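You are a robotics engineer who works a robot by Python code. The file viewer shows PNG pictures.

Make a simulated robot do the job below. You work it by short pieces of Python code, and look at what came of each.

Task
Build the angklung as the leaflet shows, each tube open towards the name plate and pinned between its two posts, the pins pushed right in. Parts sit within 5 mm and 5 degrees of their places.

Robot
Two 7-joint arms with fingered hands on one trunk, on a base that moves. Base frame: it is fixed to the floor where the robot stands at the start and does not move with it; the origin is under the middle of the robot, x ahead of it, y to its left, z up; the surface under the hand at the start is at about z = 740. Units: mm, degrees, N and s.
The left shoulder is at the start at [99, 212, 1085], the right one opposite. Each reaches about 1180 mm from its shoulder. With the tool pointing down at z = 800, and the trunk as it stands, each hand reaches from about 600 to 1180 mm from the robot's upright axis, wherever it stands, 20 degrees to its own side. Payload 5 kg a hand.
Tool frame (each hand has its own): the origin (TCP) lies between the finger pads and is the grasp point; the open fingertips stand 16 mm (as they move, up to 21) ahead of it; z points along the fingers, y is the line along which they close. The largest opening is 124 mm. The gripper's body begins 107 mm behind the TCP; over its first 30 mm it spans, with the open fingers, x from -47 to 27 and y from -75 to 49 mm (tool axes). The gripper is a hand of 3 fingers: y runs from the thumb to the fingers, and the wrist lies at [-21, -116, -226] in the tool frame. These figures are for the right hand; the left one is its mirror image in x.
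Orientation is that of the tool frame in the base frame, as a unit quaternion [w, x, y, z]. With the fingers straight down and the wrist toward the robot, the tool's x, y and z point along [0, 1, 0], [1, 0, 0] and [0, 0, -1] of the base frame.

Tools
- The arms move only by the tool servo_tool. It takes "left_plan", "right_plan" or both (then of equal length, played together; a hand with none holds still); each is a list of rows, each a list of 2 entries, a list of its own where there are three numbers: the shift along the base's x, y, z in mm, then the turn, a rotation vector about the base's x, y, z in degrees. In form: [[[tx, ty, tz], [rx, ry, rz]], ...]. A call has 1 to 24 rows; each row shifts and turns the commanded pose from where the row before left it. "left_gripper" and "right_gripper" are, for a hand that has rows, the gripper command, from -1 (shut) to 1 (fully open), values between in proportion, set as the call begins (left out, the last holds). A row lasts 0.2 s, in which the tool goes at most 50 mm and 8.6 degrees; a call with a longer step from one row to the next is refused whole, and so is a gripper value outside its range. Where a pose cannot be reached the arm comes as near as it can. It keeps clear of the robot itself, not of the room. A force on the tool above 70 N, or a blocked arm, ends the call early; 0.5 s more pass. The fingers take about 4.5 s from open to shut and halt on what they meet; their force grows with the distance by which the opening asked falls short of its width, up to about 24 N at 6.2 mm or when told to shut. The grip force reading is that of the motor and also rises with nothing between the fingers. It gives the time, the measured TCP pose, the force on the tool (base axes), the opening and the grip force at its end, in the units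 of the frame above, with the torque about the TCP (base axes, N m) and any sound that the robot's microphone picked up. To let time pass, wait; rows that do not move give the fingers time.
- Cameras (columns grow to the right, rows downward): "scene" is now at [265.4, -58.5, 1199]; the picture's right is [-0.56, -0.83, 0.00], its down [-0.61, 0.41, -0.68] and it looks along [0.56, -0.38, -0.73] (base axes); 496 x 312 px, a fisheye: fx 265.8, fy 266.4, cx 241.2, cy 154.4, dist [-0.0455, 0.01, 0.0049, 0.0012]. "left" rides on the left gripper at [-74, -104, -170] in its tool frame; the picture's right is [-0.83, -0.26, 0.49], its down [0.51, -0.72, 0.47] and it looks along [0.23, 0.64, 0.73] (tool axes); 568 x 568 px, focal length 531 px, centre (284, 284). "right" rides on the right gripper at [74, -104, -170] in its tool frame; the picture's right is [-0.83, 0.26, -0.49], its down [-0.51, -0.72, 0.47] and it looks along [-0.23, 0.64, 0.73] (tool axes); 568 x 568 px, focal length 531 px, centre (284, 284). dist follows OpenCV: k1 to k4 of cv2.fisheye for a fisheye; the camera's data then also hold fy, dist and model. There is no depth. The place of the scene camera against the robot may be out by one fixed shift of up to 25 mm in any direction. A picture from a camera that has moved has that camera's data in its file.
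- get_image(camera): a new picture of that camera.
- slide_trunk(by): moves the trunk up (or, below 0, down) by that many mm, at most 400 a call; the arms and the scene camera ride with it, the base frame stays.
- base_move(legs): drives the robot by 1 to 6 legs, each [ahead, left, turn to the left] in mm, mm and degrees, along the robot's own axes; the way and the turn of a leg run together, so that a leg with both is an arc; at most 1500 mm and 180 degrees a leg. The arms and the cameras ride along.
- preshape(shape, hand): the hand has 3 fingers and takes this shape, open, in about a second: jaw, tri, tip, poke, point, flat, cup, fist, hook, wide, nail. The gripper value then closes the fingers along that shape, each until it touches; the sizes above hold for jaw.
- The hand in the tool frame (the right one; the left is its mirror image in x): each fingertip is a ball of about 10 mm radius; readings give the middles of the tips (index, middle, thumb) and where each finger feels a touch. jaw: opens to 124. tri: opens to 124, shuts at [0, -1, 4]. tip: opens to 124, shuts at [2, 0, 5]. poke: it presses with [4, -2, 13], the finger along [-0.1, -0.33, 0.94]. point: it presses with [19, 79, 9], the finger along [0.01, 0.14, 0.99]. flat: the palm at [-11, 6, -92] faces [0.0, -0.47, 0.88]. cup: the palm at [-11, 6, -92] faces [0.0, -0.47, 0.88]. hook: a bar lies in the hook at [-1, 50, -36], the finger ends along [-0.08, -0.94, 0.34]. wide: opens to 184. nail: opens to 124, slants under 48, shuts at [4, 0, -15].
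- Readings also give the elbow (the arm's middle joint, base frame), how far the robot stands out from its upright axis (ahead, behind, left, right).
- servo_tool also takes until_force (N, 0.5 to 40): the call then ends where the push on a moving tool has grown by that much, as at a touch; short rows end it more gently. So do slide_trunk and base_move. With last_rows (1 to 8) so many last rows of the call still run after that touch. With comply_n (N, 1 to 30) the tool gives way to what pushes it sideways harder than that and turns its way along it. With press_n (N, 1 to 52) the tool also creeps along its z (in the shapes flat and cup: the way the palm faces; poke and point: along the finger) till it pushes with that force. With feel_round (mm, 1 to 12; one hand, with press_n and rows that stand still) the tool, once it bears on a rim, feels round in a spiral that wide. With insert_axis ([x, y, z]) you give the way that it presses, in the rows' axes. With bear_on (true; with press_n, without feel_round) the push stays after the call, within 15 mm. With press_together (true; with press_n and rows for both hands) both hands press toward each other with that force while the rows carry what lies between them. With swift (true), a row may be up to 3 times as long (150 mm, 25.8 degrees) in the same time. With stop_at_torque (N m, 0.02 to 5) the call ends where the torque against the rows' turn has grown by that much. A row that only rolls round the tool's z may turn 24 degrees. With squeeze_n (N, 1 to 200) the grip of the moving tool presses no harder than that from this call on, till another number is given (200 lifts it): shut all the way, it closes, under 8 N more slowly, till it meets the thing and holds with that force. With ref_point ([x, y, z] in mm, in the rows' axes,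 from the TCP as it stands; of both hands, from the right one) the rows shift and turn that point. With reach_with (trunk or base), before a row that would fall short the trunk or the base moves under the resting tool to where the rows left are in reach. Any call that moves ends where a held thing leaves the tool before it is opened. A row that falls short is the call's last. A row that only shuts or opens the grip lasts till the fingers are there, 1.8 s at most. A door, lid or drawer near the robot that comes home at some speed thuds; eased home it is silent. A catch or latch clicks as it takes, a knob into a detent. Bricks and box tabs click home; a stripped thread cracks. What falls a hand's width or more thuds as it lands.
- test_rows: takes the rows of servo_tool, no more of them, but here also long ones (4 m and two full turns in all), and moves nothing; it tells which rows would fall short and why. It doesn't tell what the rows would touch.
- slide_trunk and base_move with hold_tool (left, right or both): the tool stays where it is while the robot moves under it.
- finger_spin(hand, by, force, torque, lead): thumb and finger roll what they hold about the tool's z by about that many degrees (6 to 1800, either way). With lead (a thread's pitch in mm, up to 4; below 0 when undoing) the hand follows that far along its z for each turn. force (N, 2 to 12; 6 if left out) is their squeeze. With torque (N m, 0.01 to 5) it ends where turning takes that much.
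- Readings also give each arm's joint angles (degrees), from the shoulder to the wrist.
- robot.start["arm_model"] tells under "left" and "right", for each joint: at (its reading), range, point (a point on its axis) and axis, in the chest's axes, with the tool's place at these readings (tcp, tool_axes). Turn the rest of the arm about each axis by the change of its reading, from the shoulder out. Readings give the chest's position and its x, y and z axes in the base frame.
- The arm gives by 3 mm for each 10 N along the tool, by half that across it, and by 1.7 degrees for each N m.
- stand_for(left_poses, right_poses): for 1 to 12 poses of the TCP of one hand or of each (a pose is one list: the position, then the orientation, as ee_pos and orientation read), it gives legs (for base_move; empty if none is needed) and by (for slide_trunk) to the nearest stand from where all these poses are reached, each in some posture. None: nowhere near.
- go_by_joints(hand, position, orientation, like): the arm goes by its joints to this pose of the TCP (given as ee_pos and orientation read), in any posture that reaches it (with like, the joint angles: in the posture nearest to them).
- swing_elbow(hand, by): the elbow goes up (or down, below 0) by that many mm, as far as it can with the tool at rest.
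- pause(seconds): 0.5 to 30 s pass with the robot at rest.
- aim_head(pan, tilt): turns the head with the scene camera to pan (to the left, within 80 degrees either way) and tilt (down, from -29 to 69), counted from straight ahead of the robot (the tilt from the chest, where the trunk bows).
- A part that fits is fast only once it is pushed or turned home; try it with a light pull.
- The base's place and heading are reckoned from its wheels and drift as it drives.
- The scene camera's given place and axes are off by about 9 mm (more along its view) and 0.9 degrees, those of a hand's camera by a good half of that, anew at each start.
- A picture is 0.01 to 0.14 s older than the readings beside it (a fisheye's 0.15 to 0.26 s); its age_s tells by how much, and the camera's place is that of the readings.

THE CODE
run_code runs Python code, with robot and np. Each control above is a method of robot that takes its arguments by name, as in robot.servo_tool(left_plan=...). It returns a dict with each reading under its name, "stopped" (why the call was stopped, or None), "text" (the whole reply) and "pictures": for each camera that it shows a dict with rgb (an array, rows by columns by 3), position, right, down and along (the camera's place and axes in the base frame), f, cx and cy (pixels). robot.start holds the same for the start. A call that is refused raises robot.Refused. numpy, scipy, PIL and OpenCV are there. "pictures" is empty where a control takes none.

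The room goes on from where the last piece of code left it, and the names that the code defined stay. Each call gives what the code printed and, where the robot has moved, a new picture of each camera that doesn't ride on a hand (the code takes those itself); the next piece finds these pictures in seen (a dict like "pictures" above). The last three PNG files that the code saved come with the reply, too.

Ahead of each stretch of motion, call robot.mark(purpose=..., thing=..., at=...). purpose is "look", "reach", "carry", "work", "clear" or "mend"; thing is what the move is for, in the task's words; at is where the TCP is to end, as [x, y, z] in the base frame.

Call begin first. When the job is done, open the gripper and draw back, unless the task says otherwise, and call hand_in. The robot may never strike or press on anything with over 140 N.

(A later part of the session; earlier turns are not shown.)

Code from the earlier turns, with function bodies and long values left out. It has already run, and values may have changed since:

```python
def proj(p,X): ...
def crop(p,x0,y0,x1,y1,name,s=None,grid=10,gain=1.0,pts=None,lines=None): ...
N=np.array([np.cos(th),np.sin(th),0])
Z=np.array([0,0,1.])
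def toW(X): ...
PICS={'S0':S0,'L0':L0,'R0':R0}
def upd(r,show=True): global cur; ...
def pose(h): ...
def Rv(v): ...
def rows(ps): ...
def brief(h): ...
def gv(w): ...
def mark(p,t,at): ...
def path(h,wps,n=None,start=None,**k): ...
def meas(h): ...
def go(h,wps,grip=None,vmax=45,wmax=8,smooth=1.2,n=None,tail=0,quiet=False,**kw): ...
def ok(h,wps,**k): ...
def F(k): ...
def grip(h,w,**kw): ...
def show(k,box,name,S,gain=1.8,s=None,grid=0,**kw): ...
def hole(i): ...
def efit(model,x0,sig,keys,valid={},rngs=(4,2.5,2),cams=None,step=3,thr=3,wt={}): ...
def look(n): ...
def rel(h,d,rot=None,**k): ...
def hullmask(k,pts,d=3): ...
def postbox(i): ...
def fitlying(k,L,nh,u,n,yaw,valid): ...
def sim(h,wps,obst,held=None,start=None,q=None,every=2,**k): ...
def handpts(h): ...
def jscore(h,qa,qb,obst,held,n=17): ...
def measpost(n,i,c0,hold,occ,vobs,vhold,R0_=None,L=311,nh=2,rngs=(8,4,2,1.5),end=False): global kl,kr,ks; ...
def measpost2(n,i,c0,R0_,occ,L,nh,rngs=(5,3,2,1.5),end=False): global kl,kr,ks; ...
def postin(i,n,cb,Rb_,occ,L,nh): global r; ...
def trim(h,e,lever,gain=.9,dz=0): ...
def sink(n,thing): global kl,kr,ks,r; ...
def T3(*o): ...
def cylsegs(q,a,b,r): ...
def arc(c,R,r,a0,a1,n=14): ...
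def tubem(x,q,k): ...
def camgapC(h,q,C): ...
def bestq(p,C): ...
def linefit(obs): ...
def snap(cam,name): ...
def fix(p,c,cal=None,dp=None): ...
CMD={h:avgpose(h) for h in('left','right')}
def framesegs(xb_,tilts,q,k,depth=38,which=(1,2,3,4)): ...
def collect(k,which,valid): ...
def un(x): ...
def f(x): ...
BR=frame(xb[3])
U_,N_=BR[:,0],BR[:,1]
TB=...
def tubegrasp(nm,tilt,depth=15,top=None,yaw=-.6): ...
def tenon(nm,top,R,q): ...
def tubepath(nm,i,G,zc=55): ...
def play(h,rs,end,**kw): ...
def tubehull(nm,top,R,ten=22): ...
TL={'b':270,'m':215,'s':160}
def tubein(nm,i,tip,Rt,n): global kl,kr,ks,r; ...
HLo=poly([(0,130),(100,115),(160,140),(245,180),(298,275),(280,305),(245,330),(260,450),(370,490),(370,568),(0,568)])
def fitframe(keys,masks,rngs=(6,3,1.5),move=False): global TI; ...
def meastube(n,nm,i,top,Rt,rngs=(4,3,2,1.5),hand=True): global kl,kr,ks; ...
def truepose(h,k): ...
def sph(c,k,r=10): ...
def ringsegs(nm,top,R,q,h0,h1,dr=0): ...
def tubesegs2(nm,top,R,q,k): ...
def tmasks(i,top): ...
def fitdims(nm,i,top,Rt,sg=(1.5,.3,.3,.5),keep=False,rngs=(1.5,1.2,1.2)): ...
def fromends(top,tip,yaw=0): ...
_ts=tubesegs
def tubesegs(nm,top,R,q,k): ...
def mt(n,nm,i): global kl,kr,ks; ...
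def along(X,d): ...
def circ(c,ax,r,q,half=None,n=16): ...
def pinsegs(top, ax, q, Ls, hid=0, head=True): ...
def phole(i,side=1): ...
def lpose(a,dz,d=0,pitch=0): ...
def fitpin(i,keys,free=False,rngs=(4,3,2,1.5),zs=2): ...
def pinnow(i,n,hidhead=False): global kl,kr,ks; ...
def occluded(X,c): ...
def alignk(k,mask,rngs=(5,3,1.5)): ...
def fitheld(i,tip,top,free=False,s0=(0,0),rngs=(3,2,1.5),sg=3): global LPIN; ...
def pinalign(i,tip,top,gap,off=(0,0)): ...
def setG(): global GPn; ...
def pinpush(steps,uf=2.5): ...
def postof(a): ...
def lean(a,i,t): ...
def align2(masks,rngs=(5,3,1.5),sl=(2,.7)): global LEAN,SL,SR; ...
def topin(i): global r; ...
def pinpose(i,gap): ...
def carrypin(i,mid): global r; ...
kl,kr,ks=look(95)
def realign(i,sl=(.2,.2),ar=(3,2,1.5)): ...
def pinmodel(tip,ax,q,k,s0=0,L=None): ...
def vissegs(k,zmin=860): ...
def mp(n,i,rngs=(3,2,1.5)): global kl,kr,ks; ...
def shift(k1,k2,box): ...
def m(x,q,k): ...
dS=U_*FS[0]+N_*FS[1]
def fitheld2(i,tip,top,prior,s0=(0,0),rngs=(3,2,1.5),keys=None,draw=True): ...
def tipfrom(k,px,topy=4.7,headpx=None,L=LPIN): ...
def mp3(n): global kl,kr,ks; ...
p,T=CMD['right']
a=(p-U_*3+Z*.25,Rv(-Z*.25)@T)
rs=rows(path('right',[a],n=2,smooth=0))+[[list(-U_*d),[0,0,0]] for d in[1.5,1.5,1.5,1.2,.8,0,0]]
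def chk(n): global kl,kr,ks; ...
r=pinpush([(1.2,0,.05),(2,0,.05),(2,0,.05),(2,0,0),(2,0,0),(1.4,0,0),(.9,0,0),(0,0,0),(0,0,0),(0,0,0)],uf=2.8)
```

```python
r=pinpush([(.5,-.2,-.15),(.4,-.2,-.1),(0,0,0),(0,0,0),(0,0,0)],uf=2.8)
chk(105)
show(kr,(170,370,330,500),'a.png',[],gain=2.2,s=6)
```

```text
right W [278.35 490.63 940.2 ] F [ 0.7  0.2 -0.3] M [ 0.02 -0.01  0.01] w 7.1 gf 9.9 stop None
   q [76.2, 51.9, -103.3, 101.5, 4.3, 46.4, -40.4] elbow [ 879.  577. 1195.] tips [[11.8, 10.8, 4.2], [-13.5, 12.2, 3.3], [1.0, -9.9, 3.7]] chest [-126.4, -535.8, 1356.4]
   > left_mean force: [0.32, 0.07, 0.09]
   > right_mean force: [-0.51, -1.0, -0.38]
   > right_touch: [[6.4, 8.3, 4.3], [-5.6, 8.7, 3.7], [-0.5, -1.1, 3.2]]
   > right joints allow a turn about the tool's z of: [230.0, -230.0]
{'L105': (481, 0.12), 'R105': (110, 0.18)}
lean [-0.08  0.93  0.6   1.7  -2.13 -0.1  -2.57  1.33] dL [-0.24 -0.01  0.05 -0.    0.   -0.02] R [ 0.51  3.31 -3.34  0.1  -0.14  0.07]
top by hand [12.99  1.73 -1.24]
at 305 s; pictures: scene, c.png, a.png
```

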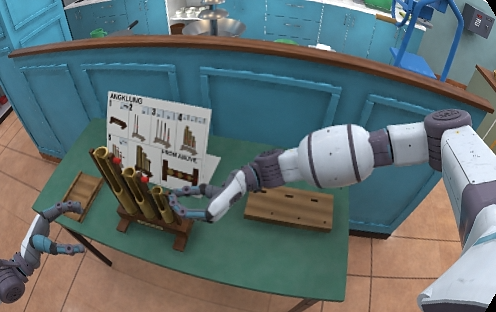

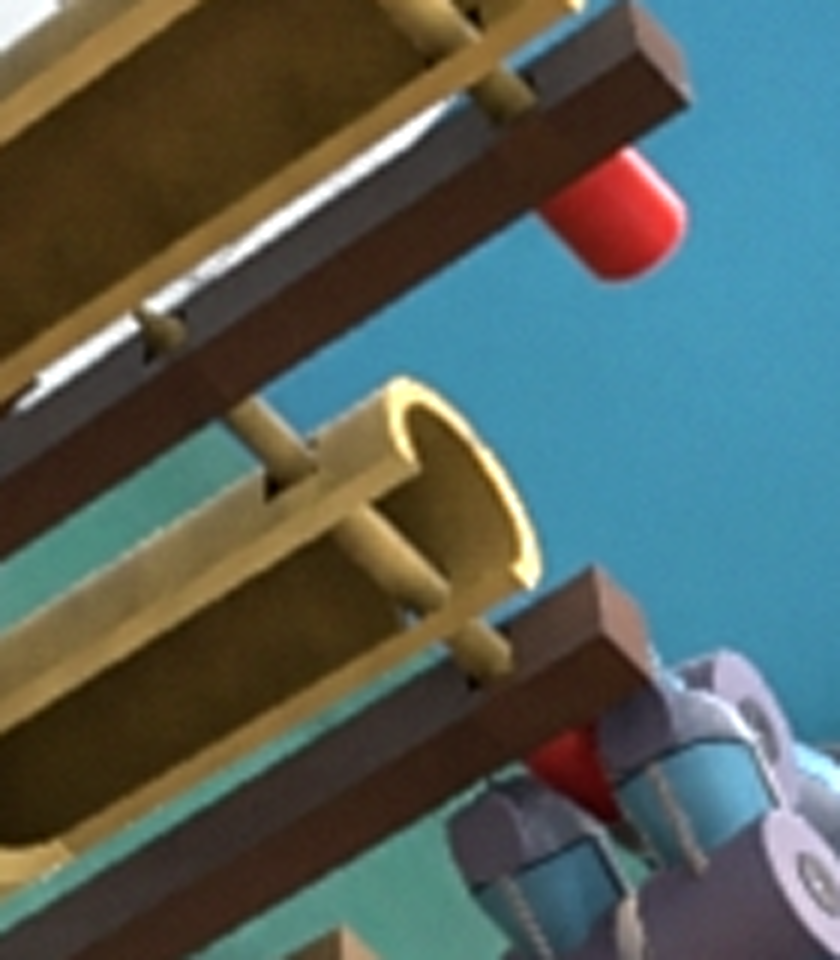

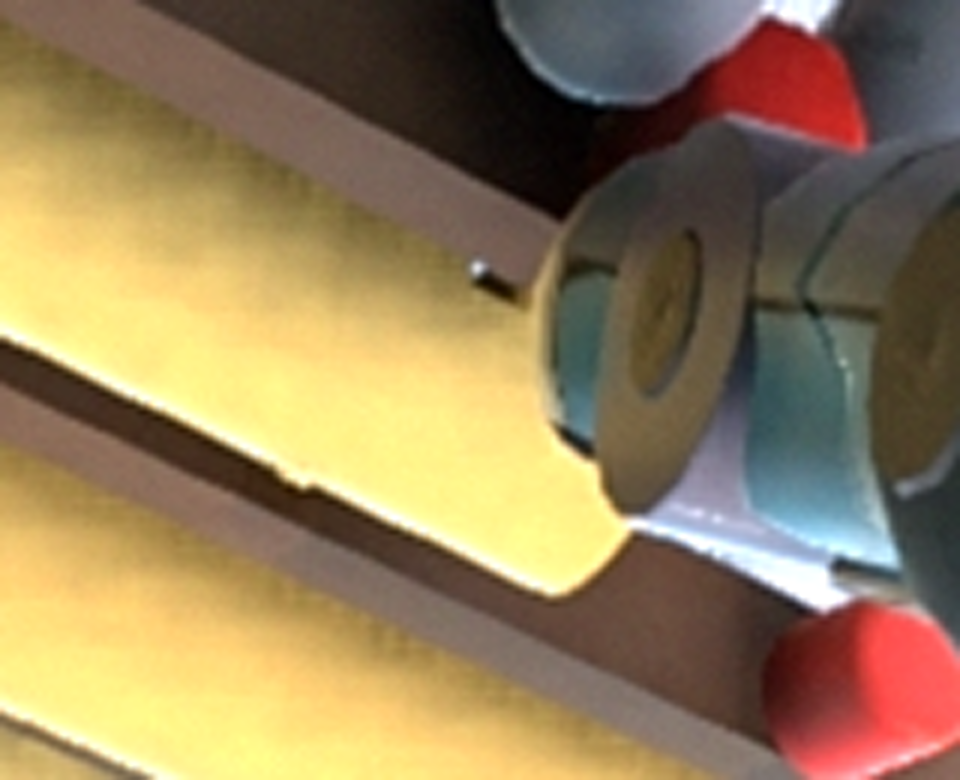

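```python
r=pinpush([(-.6,-.3,-.1),(-.8,-.2,0),(-.5,0,0),(0,0,0),(0,0,0)],uf=5)
chk(106)
```

```text
right W [278.44 489.2  940.2 ] F [0.5 0.4 0.1] M [-0.   -0.02  0.01] w 7.1 gf 10.2 stop None
   q [76.1, 52.0, -103.3, 101.8, 4.2, 46.2, -40.5] elbow [ 878.  576. 1196.] tips [[11.8, 10.8, 4.2], [-13.5, 12.2, 3.3], [1.0, -9.9, 3.7]] chest [-126.3, -535.7, 1356.4]
   > left_mean force: [-0.25, 0.42, -0.27]
   > right_mean force: [0.1, -0.45, 0.02]
   > right_touch: [[6.1, 8.0, 3.9], [-6.6, 8.3, 3.2], [0.4, -2.0, 3.3]]
   > right joints allow a turn about the tool's z of: [230.0, -230.0]
{'L106': (473, 0.11), 'R106': (49, 0.28)}
lean [-0.15  1.    0.52  1.88  0.16 -0.24 -0.82  1.52] dL [ 0.   -0.09 -0.04 -0.02  0.   -0.01] R [-1.86  1.91 -2.62  0.11 -0.02 -0.01]
top by hand [14.99 -3.67 -0.29]
at 307 s; pictures: scene, c.png
```

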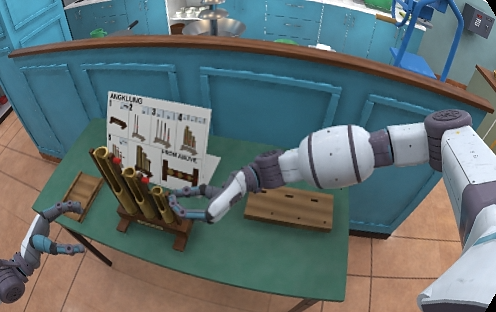

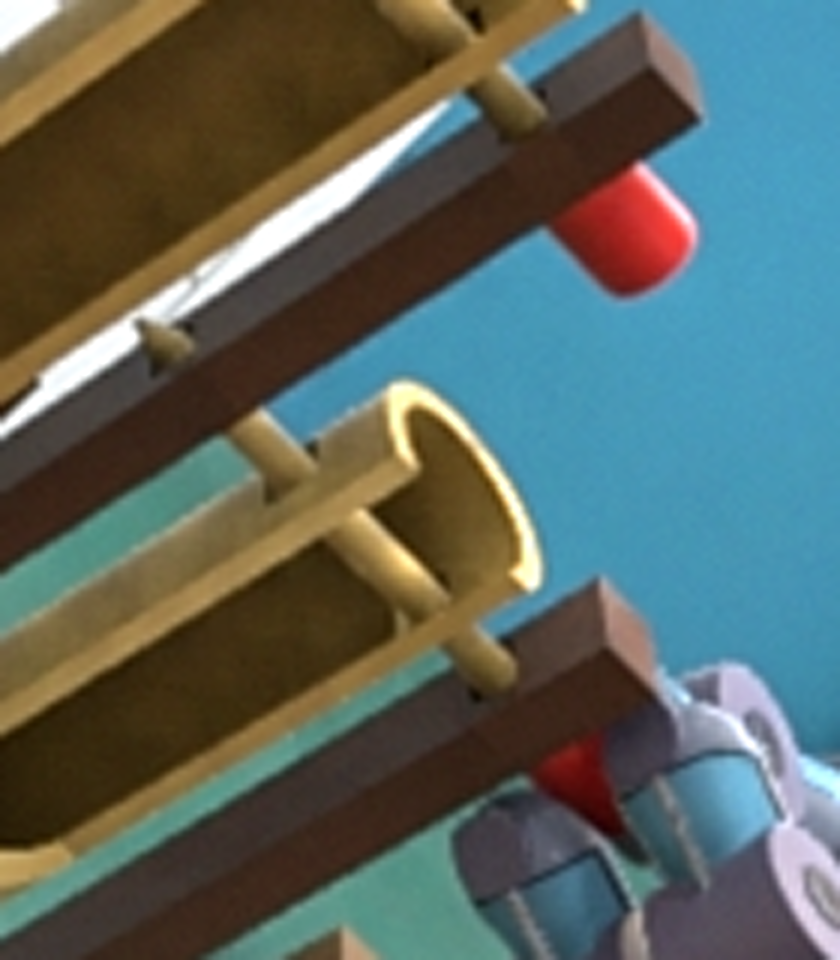

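```python
p,T=CMD['right']
wps=[(p+U_*6,T),(p+U_*30+Z*2,T),(p+U_*160+Z*40,T)]
if ok('right',wps):
    mark('clear','third pin',wps[-1][0])
    grip('right',32)
    r=go('right',wps,vmax=30,smooth=.9,tail=1,grip=gv(70))
kl,kr,ks=look(107)
show(kl,(240,110,568,540),'a.png',[],gain=1.6,s=3)
show(kr,(0,200,400,568),'b.png',[],gain=1.3,s=3)
crop(PICS[ks],20,80,360,310,'c.png',gain=1.3,s=4,grid=0)
```

```text
right W [278.54 489.23 940.2 ] F [-0.4 -0.5  0.6] M [ 0.01 -0.03  0.01] w 29.5 gf 0.0 stop None
   q [76.1, 52.0, -103.3, 101.8, 4.2, 46.2, -40.5] elbow [ 878.  576. 1196.] tips [[13.7, 24.9, 4.8], [-13.1, 25.1, 5.2], [-0.3, -26.9, 4.1]] chest [-126.4, -535.7, 1356.4]
   > left_mean force: [0.09, 0.14, 0.1]
   > right_mean force: [-0.04, -0.12, 0.13]
   > right joints allow a turn about the tool's z of: [230.0, -230.0]
right W [441.01 487.86 979.3 ] F [-0.1 -0.4  0. ] M [-0.01  0.01 -0.01] w 68.2 gf 0.0 stop None
   q [78.0, 71.2, -106.9, 111.9, 0.0, 54.8, -40.8] elbow [1014.  521. 1262.] tips [[12.8, 44.4, 4.7], [-11.6, 44.2, 5.1], [0.8, -46.1, 3.7]] chest [-126.3, -535.5, 1356.8]
   > right joints allow a turn about the tool's z of: [240.0, -70.0]
   by cam [441.24 485.8  979.1 ] err [ 0.41 -0.06 -1.86] [-0.31 -0.26 -0.06]
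at 310 s; pictures: scene, a.png, b.png, c.png
```

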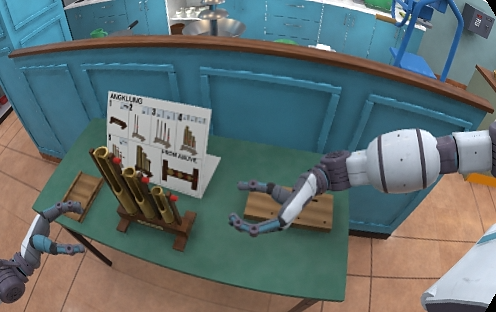

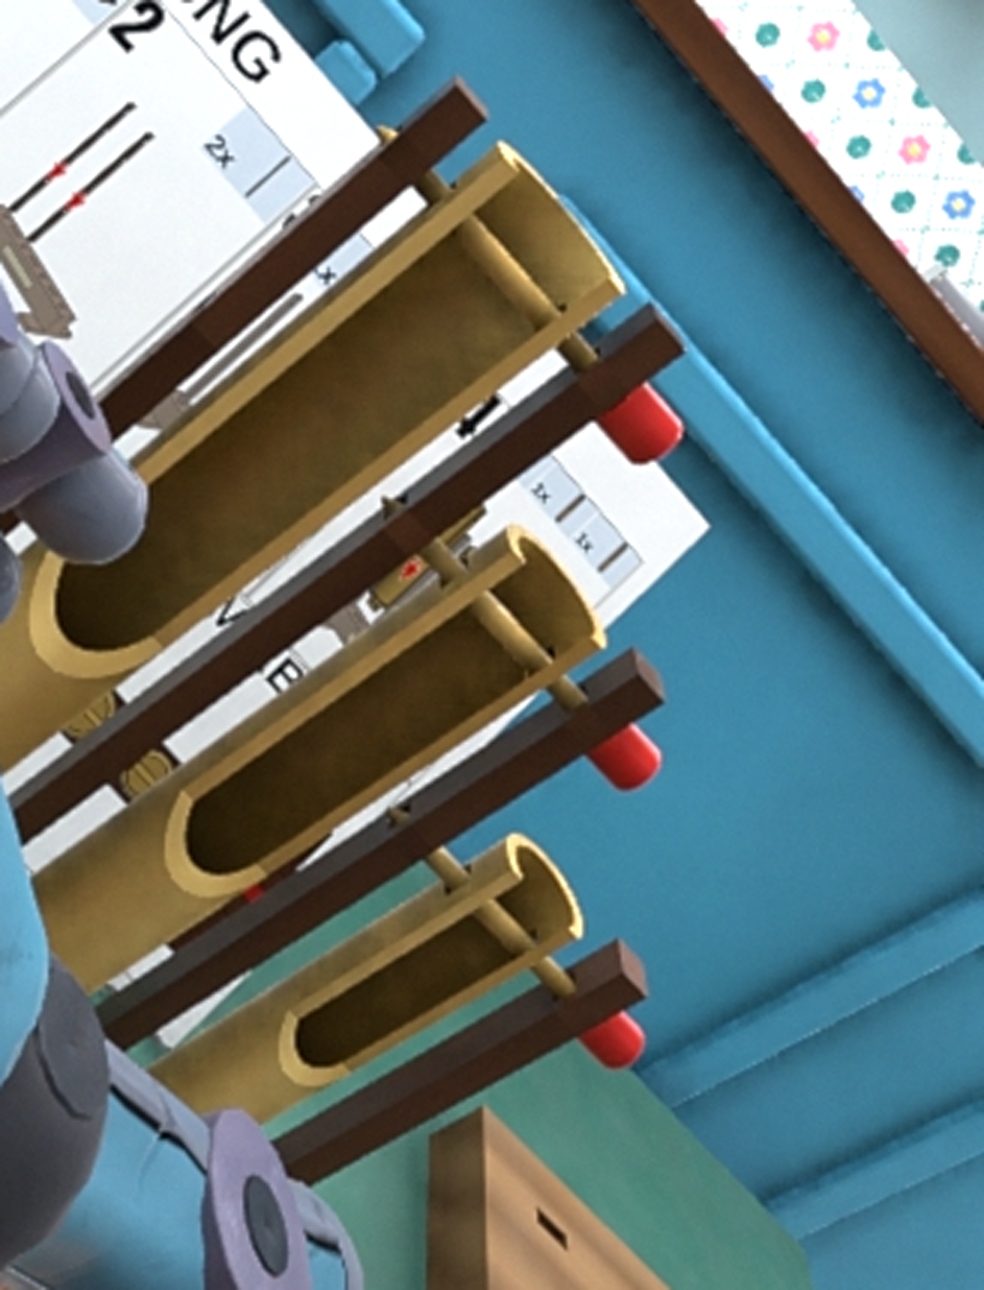

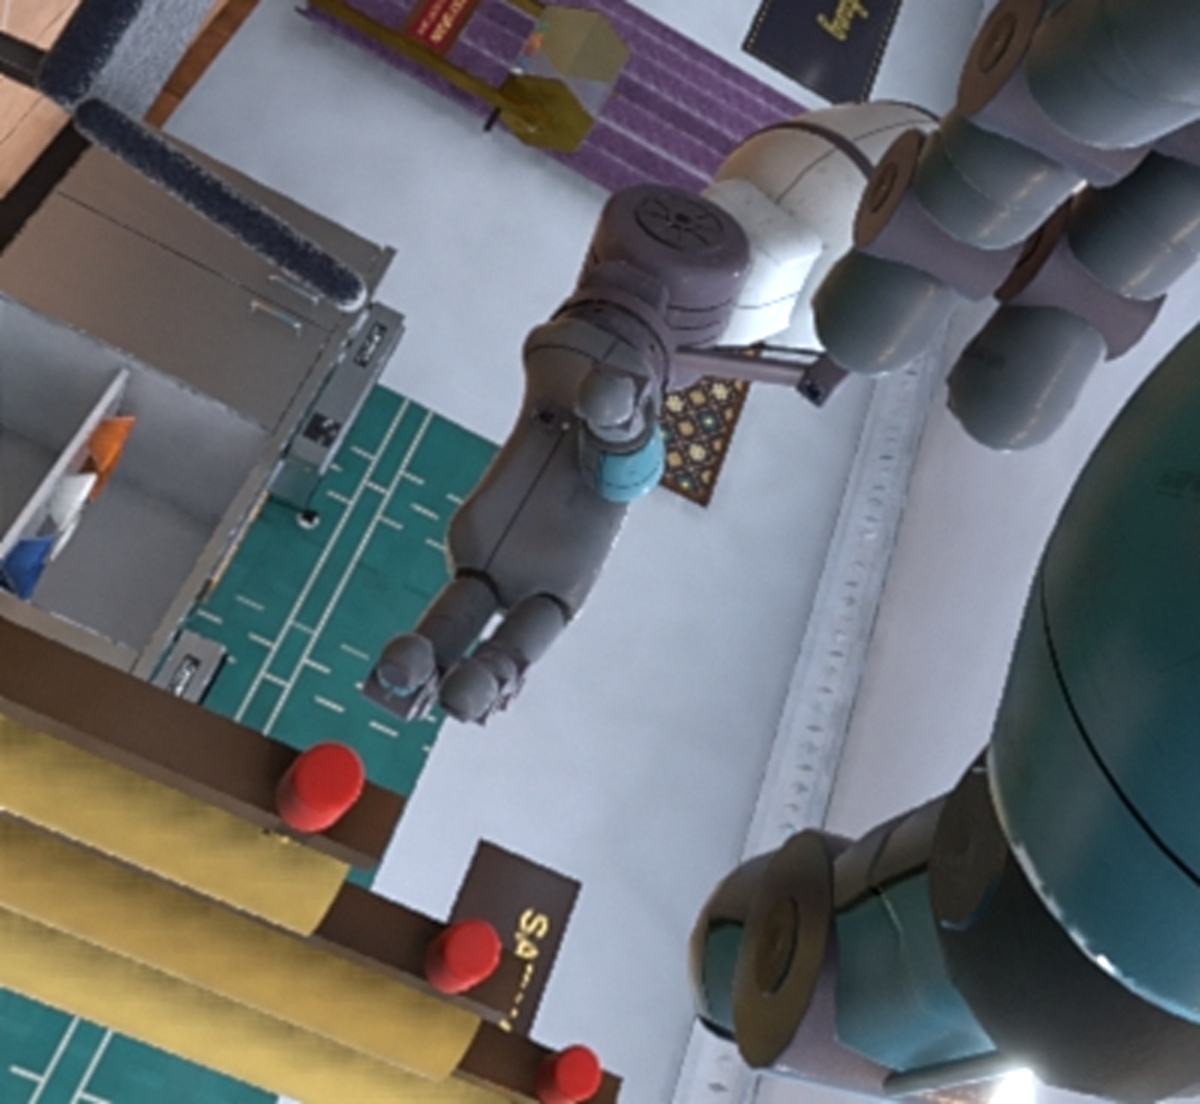

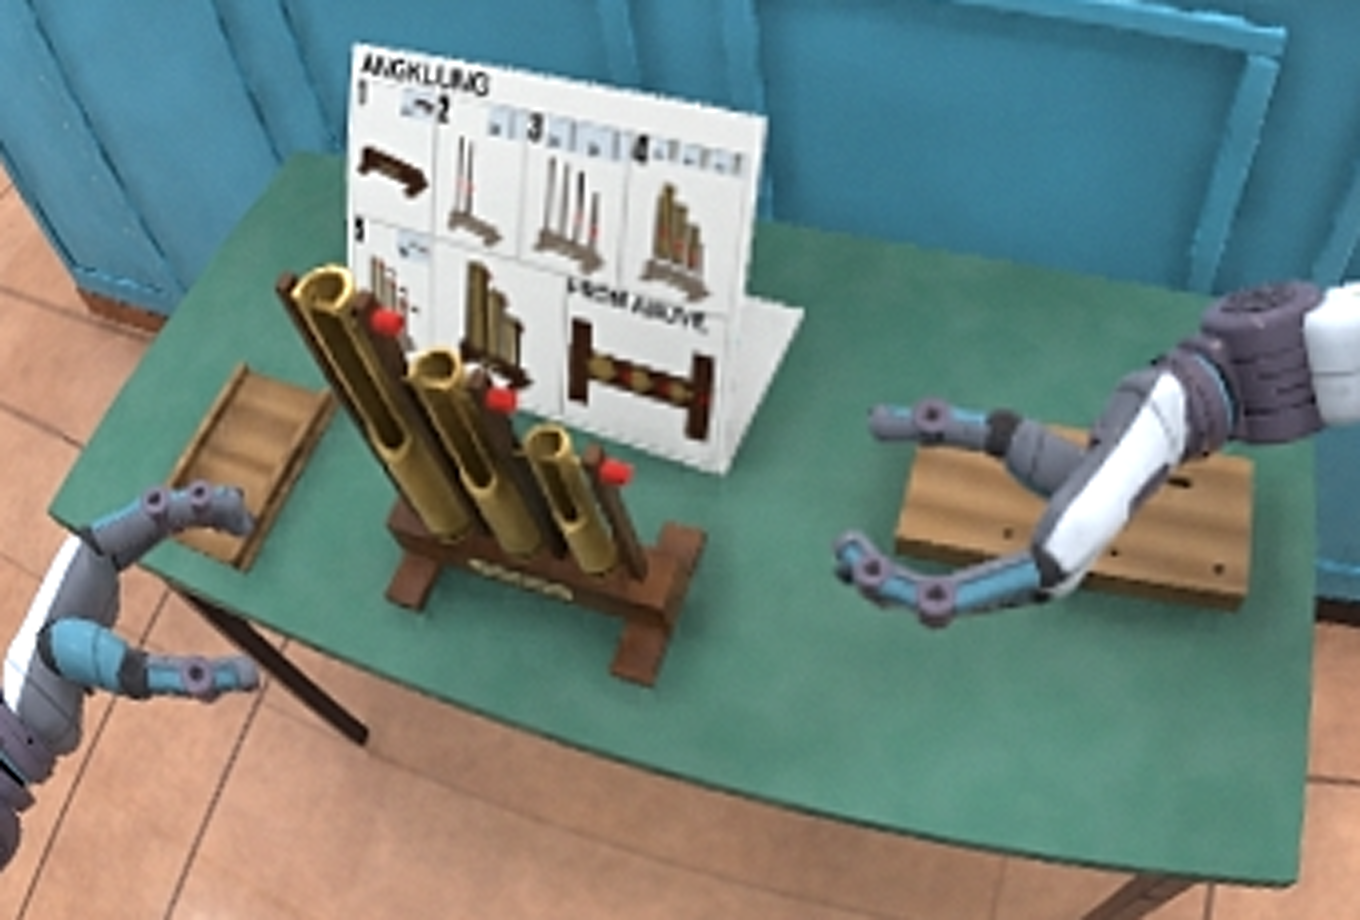

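```python
M=HLo.copy()
for j in(1,2,3): M&=hullmask(kl,[phole(j)+U_*t+N_*y*7+Z*z*7 for t in(0,14) for y in(-1,1) for z in(-1,1)],3)
SL=alignk(kl,M);q=F(kl)
S0=[(a,b,postof((a+b)/2)) for a,b in SL]
def m(x,q,k): return [(lean(a,i,x)+Z*x[7+i],lean(b,i,x)+Z*x[7+i]) for a,b,i in S0]
x,sd=efit(m,np.zeros(12),[2,.5]*4+[1]*4,[kl],{kl:M},rngs=(3,1.5),step=2.5);print('post lean',x[:8],'height',x[8:])
ALL=list(SL)
for i in(1,2,3):
    def m(x,q,k):
        t=phole(i)+U_*(14+x[0])+Z*x[1];v=q['position']-t;v=v-U_*(v@U_);v/=np.linalg.norm(v)
        return cylsegs(q,t-U_*1,t-U_*7,6.9)+arc(t,np.c_[v,np.cross(U_,v),U_],6.9,-75,75,3)
    x,sd=efit(m,[0,-.5],[3,2],[kl],{},rngs=(3,1.5),step=1);print('pin',i,'out by / height',x,sd)
    ALL+=m([0,-.5],q,kl)+pinmodel(phole(i)-U_*80.3-Z*.5,U_,q,kl)[2:]
for i,nm in enumerate('bms',1):
    t0=hole(i+.5)+Z*TL[nm];Mk=HLo.copy()
    for j in range(1,i+1): Mk&=hullmask(kl,postbox(j),2)
    def m(x,q,k):
        t=t0+BR@[x[0],0,x[1]];R=Rv(Z*x[2])@BR;d=TB[nm];a=np.degrees(np.arcsin(d['cut']/d['R']));xi=np.sqrt(d['Ri']**2-d['cut']**2)
        return _ts(nm,t,R,q,k)+arc(t,R,d['R'],-a,180+a,8)+[(t+R@[s*xi,-d['cut'],-24],t+R@[s*xi,-d['cut'],-TL[nm]*.42]) for s in(-1,1)]
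    x,sd=efit(m,[0,0,0],[3,2,3],[kl],{kl:Mk},rngs=(2,1.5),step=2);print('tube',nm,'u, z, yaw',x);ALL+=m([0,0,0],q,kl)
show(kl,(330,115,500,480),'a.png',ALL,gain=1.6,s=4)
```

```text
{'L107': (727, 0.15)}
L107 [ 0.04  0.9  -0.4   0.04  0.14  0.09]
{'L107': (734, 0.11)}
post lean [-0.03  0.12  0.2   0.4  -0.    0.23  0.14  0.05] height [-0.11  0.02  0.01 -0.04]
{'L107': (27, 0.27)}
pin 1 out by / height [ 1.89 -0.14] [0.09 0.08]
{'L107': (23, 0.08)}
pin 2 out by / height [0.73 0.17] [0.1  0.09]
{'L107': (19, 0.12)}
pin 3 out by / height [1.39 0.26] [0.14 0.11]
{'L107': (314, 0.24)}
tube b u, z, yaw [-0.41  0.4  -2.24]
{'L107': (269, 0.3)}
tube m u, z, yaw [ 1.09 -0.83  0.45]
{'L107': (131, 0.11)}
tube s u, z, yaw [-0.37 -0.96  3.15]
at 310 s; pictures: a.png
```

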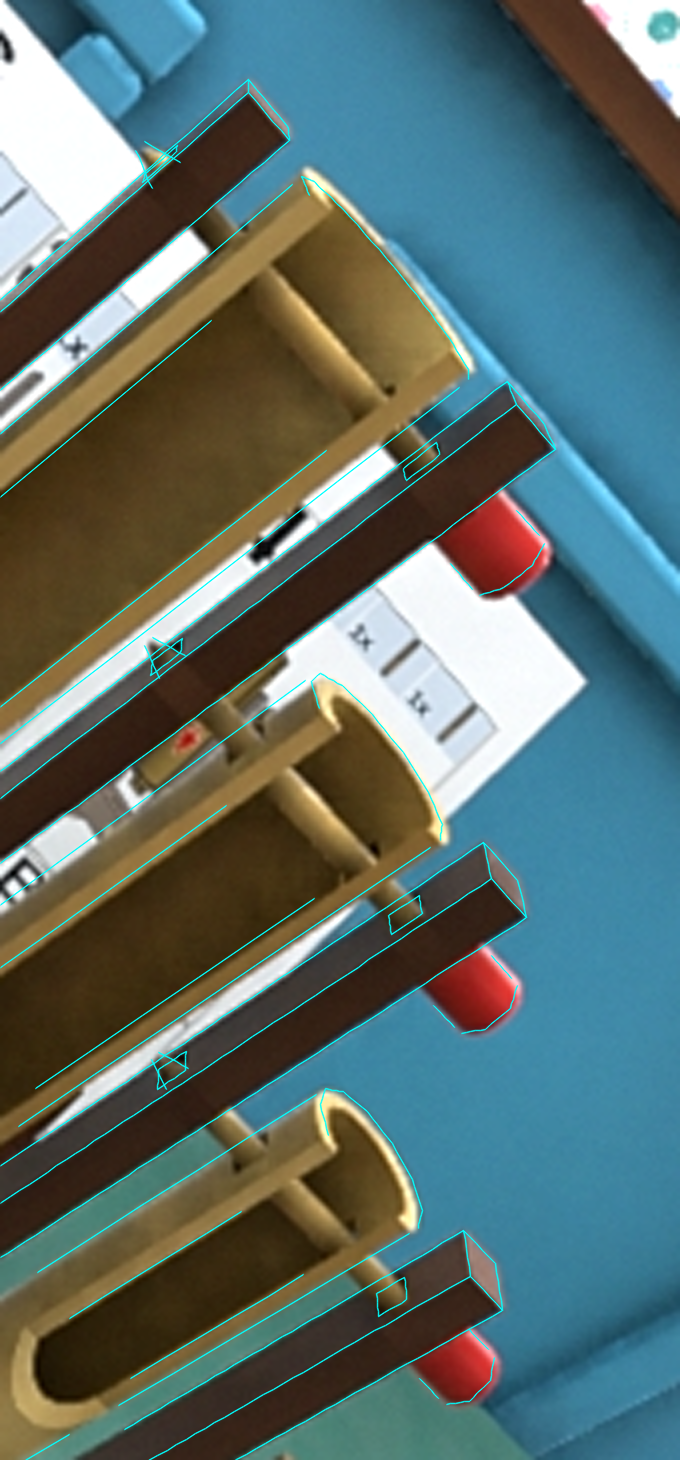

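```python
def tubefit(k,i,nm,off):
    t0=hole(i+.5)+off+Z*TL[nm];d=TB[nm];xi=np.sqrt(d['Ri']**2-d['cut']**2);xo=np.sqrt(d['R']**2-d['cut']**2)
    def m(x,q,k):
        t=t0+BR@[x[0],0,0];R=Rv(Z*x[1])@BR;L=TL[nm]
        S=cylsegs(q,t-Z*L*.72,t-Z*L*.56,d['R'])
        c=cylsegs(q,t-Z*L*.42,t-Z*26,d['R']);S.append(min(c,key=lambda s:s[0]@U_))
        return S+[(t+R@[xx,-d['cut'],-26],t+R@[xx,-d['cut'],-L*.42]) for xx in(-xi,xi,xo)]
    x,sd=efit(m,[0,0],[3,4],[k],{k:HLo},rngs=(1.8,1.3,1.2),step=2);print(k,nm,'u, yaw',x,sd);return m(x,F(k),k)
S=[]
for i,nm in enumerate('bms',1):
    tubefit('L76',i,nm,-dS);S+=tubefit(kl,i,nm,0)
show(kl,(240,140,500,500),'a.png',S,gain=1.6,s=4)
for k,off in(('L87',-dS),('L95',-dS),(kl,0)):
    def m(x,q,k):
        t=phole(1)+off+U_*(14+x[0])+Z*x[1];v=q['position']-t;v=v-U_*(v@U_);v/=np.linalg.norm(v)
        return cylsegs(q,t-U_*1,t-U_*7,6.9)+arc(t,np.c_[v,np.cross(U_,v),U_],6.9,-75,75,3)
    print(k,efit(m,[0,-.5],[3,2],[k],{},rngs=(3,1.5),step=1)[0])
show(kr,(70,430,230,568),'b.png',[],gain=1.8,s=7)
print(toW(pose('left')[0]),toW(pose('right')[0]))
```

```text
{'L76': (244, 0.22)}
L76 b u, yaw [-0.61 -3.37] [0.03 0.3 ]
{'L107': (242, 0.18)}
L107 b u, yaw [-0.31 -3.1 ] [0.03 0.31]
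{'L76': (185, 0.2)}
L76 m u, yaw [1.05 0.31] [0.03 0.29]
{'L107': (178, 0.2)}
L107 m u, yaw [1.02 0.77] [0.04 0.29]
{'L76': (91, 0.08)}
L76 s u, yaw [0.23 1.67] [0.05 0.36]
{'L107': (85, 0.08)}
L107 s u, yaw [-0.37  3.16] [0.05 0.36]
{'L87': (27, 0.28)}
L87 [ 2.1  -0.01]
{'L95': (27, 0.32)}
L95 [ 2.03 -0.04]
{'L107': (27, 0.27)}
L107 [ 1.89 -0.14]
[ 80.37 314.33 987.7 ] [441.01 487.86 979.3 ]
at 310 s; pictures: a.png, b.png
```

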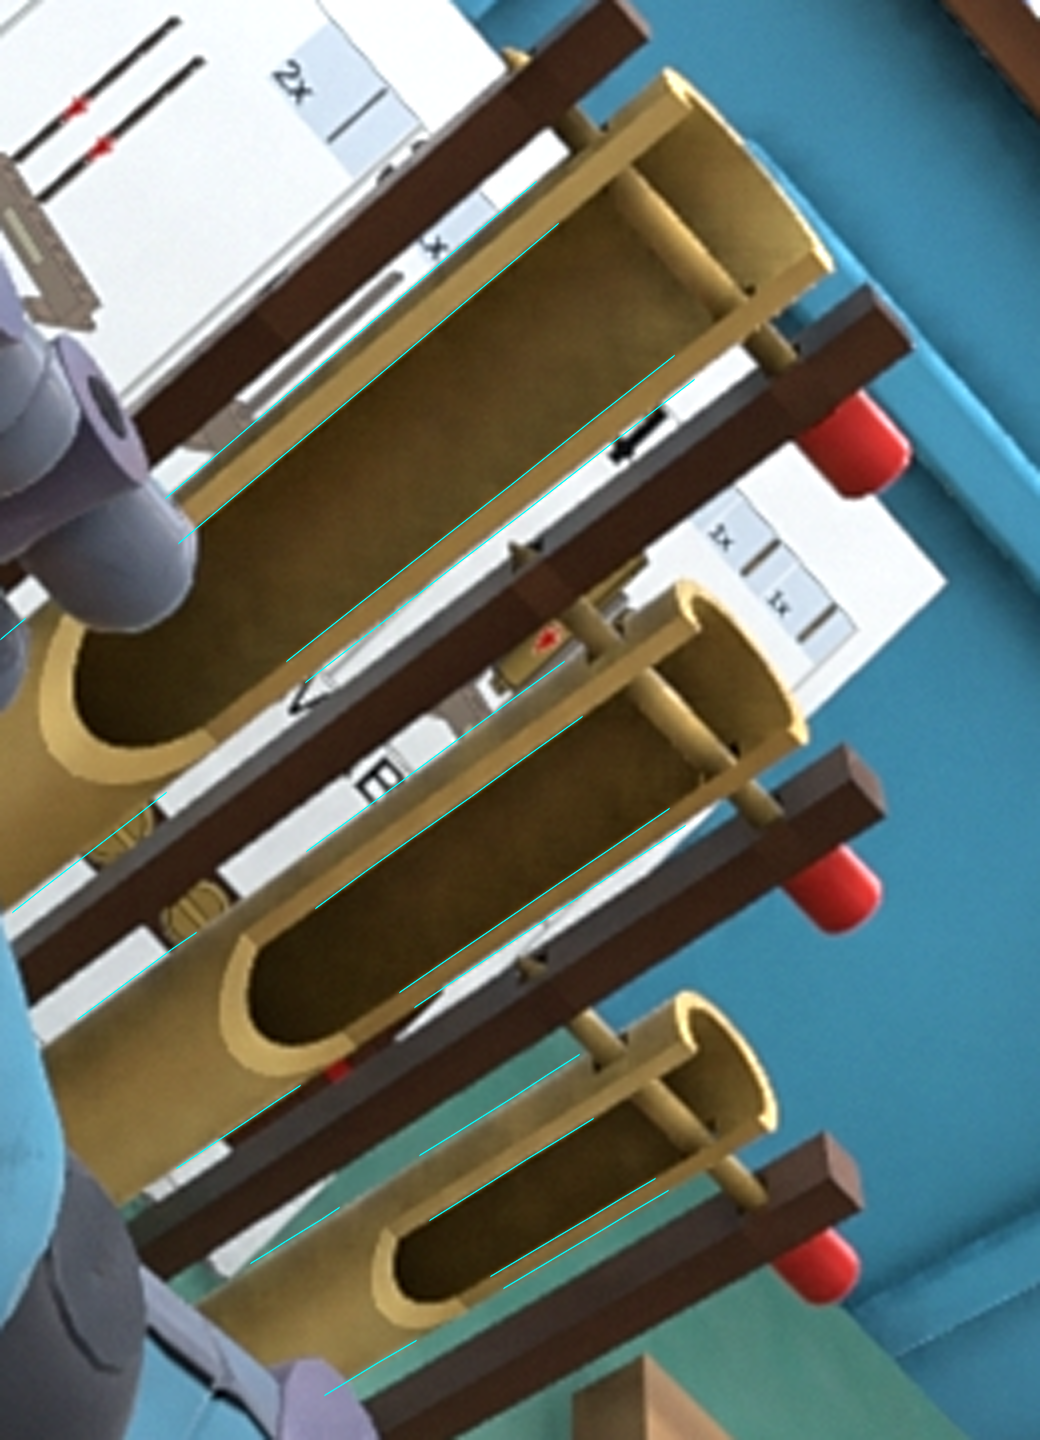

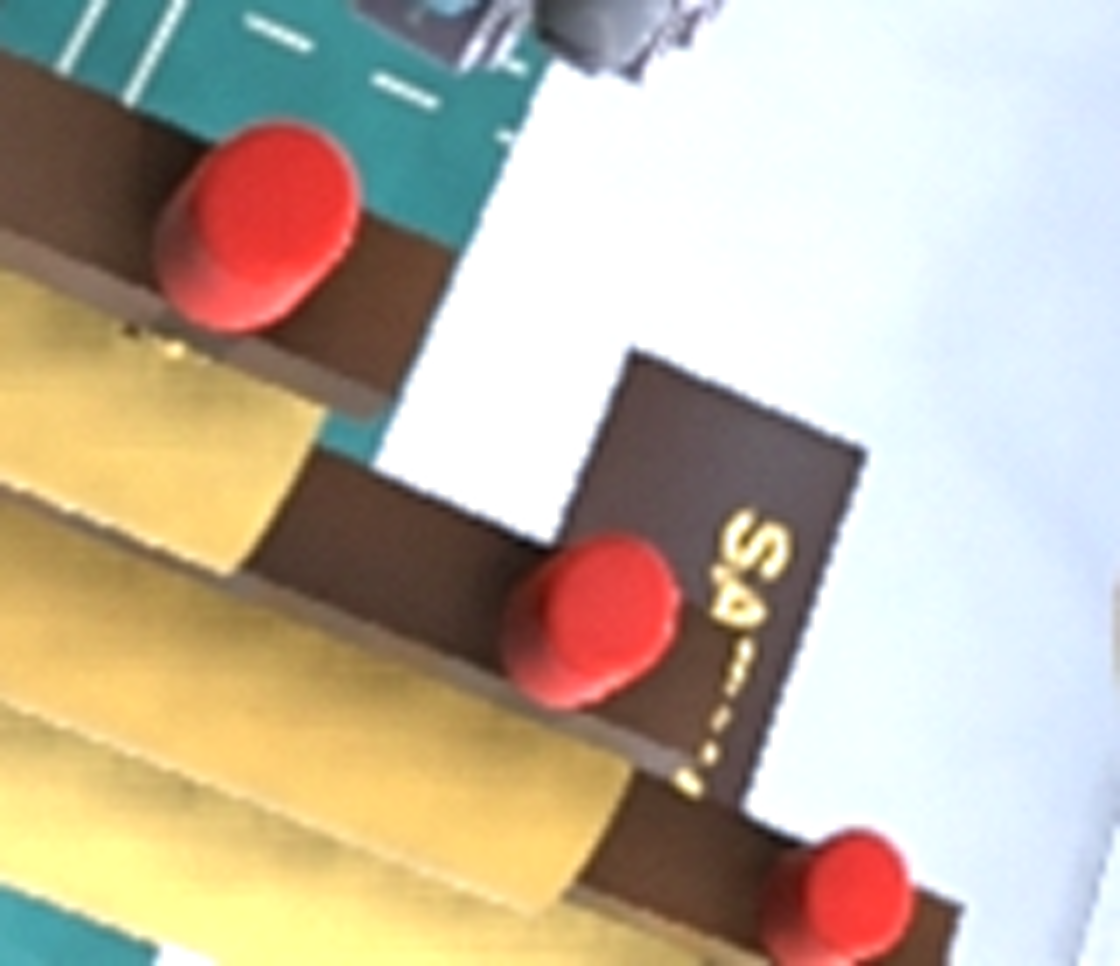

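Request:
hand_in()

```text
Handed in.
```

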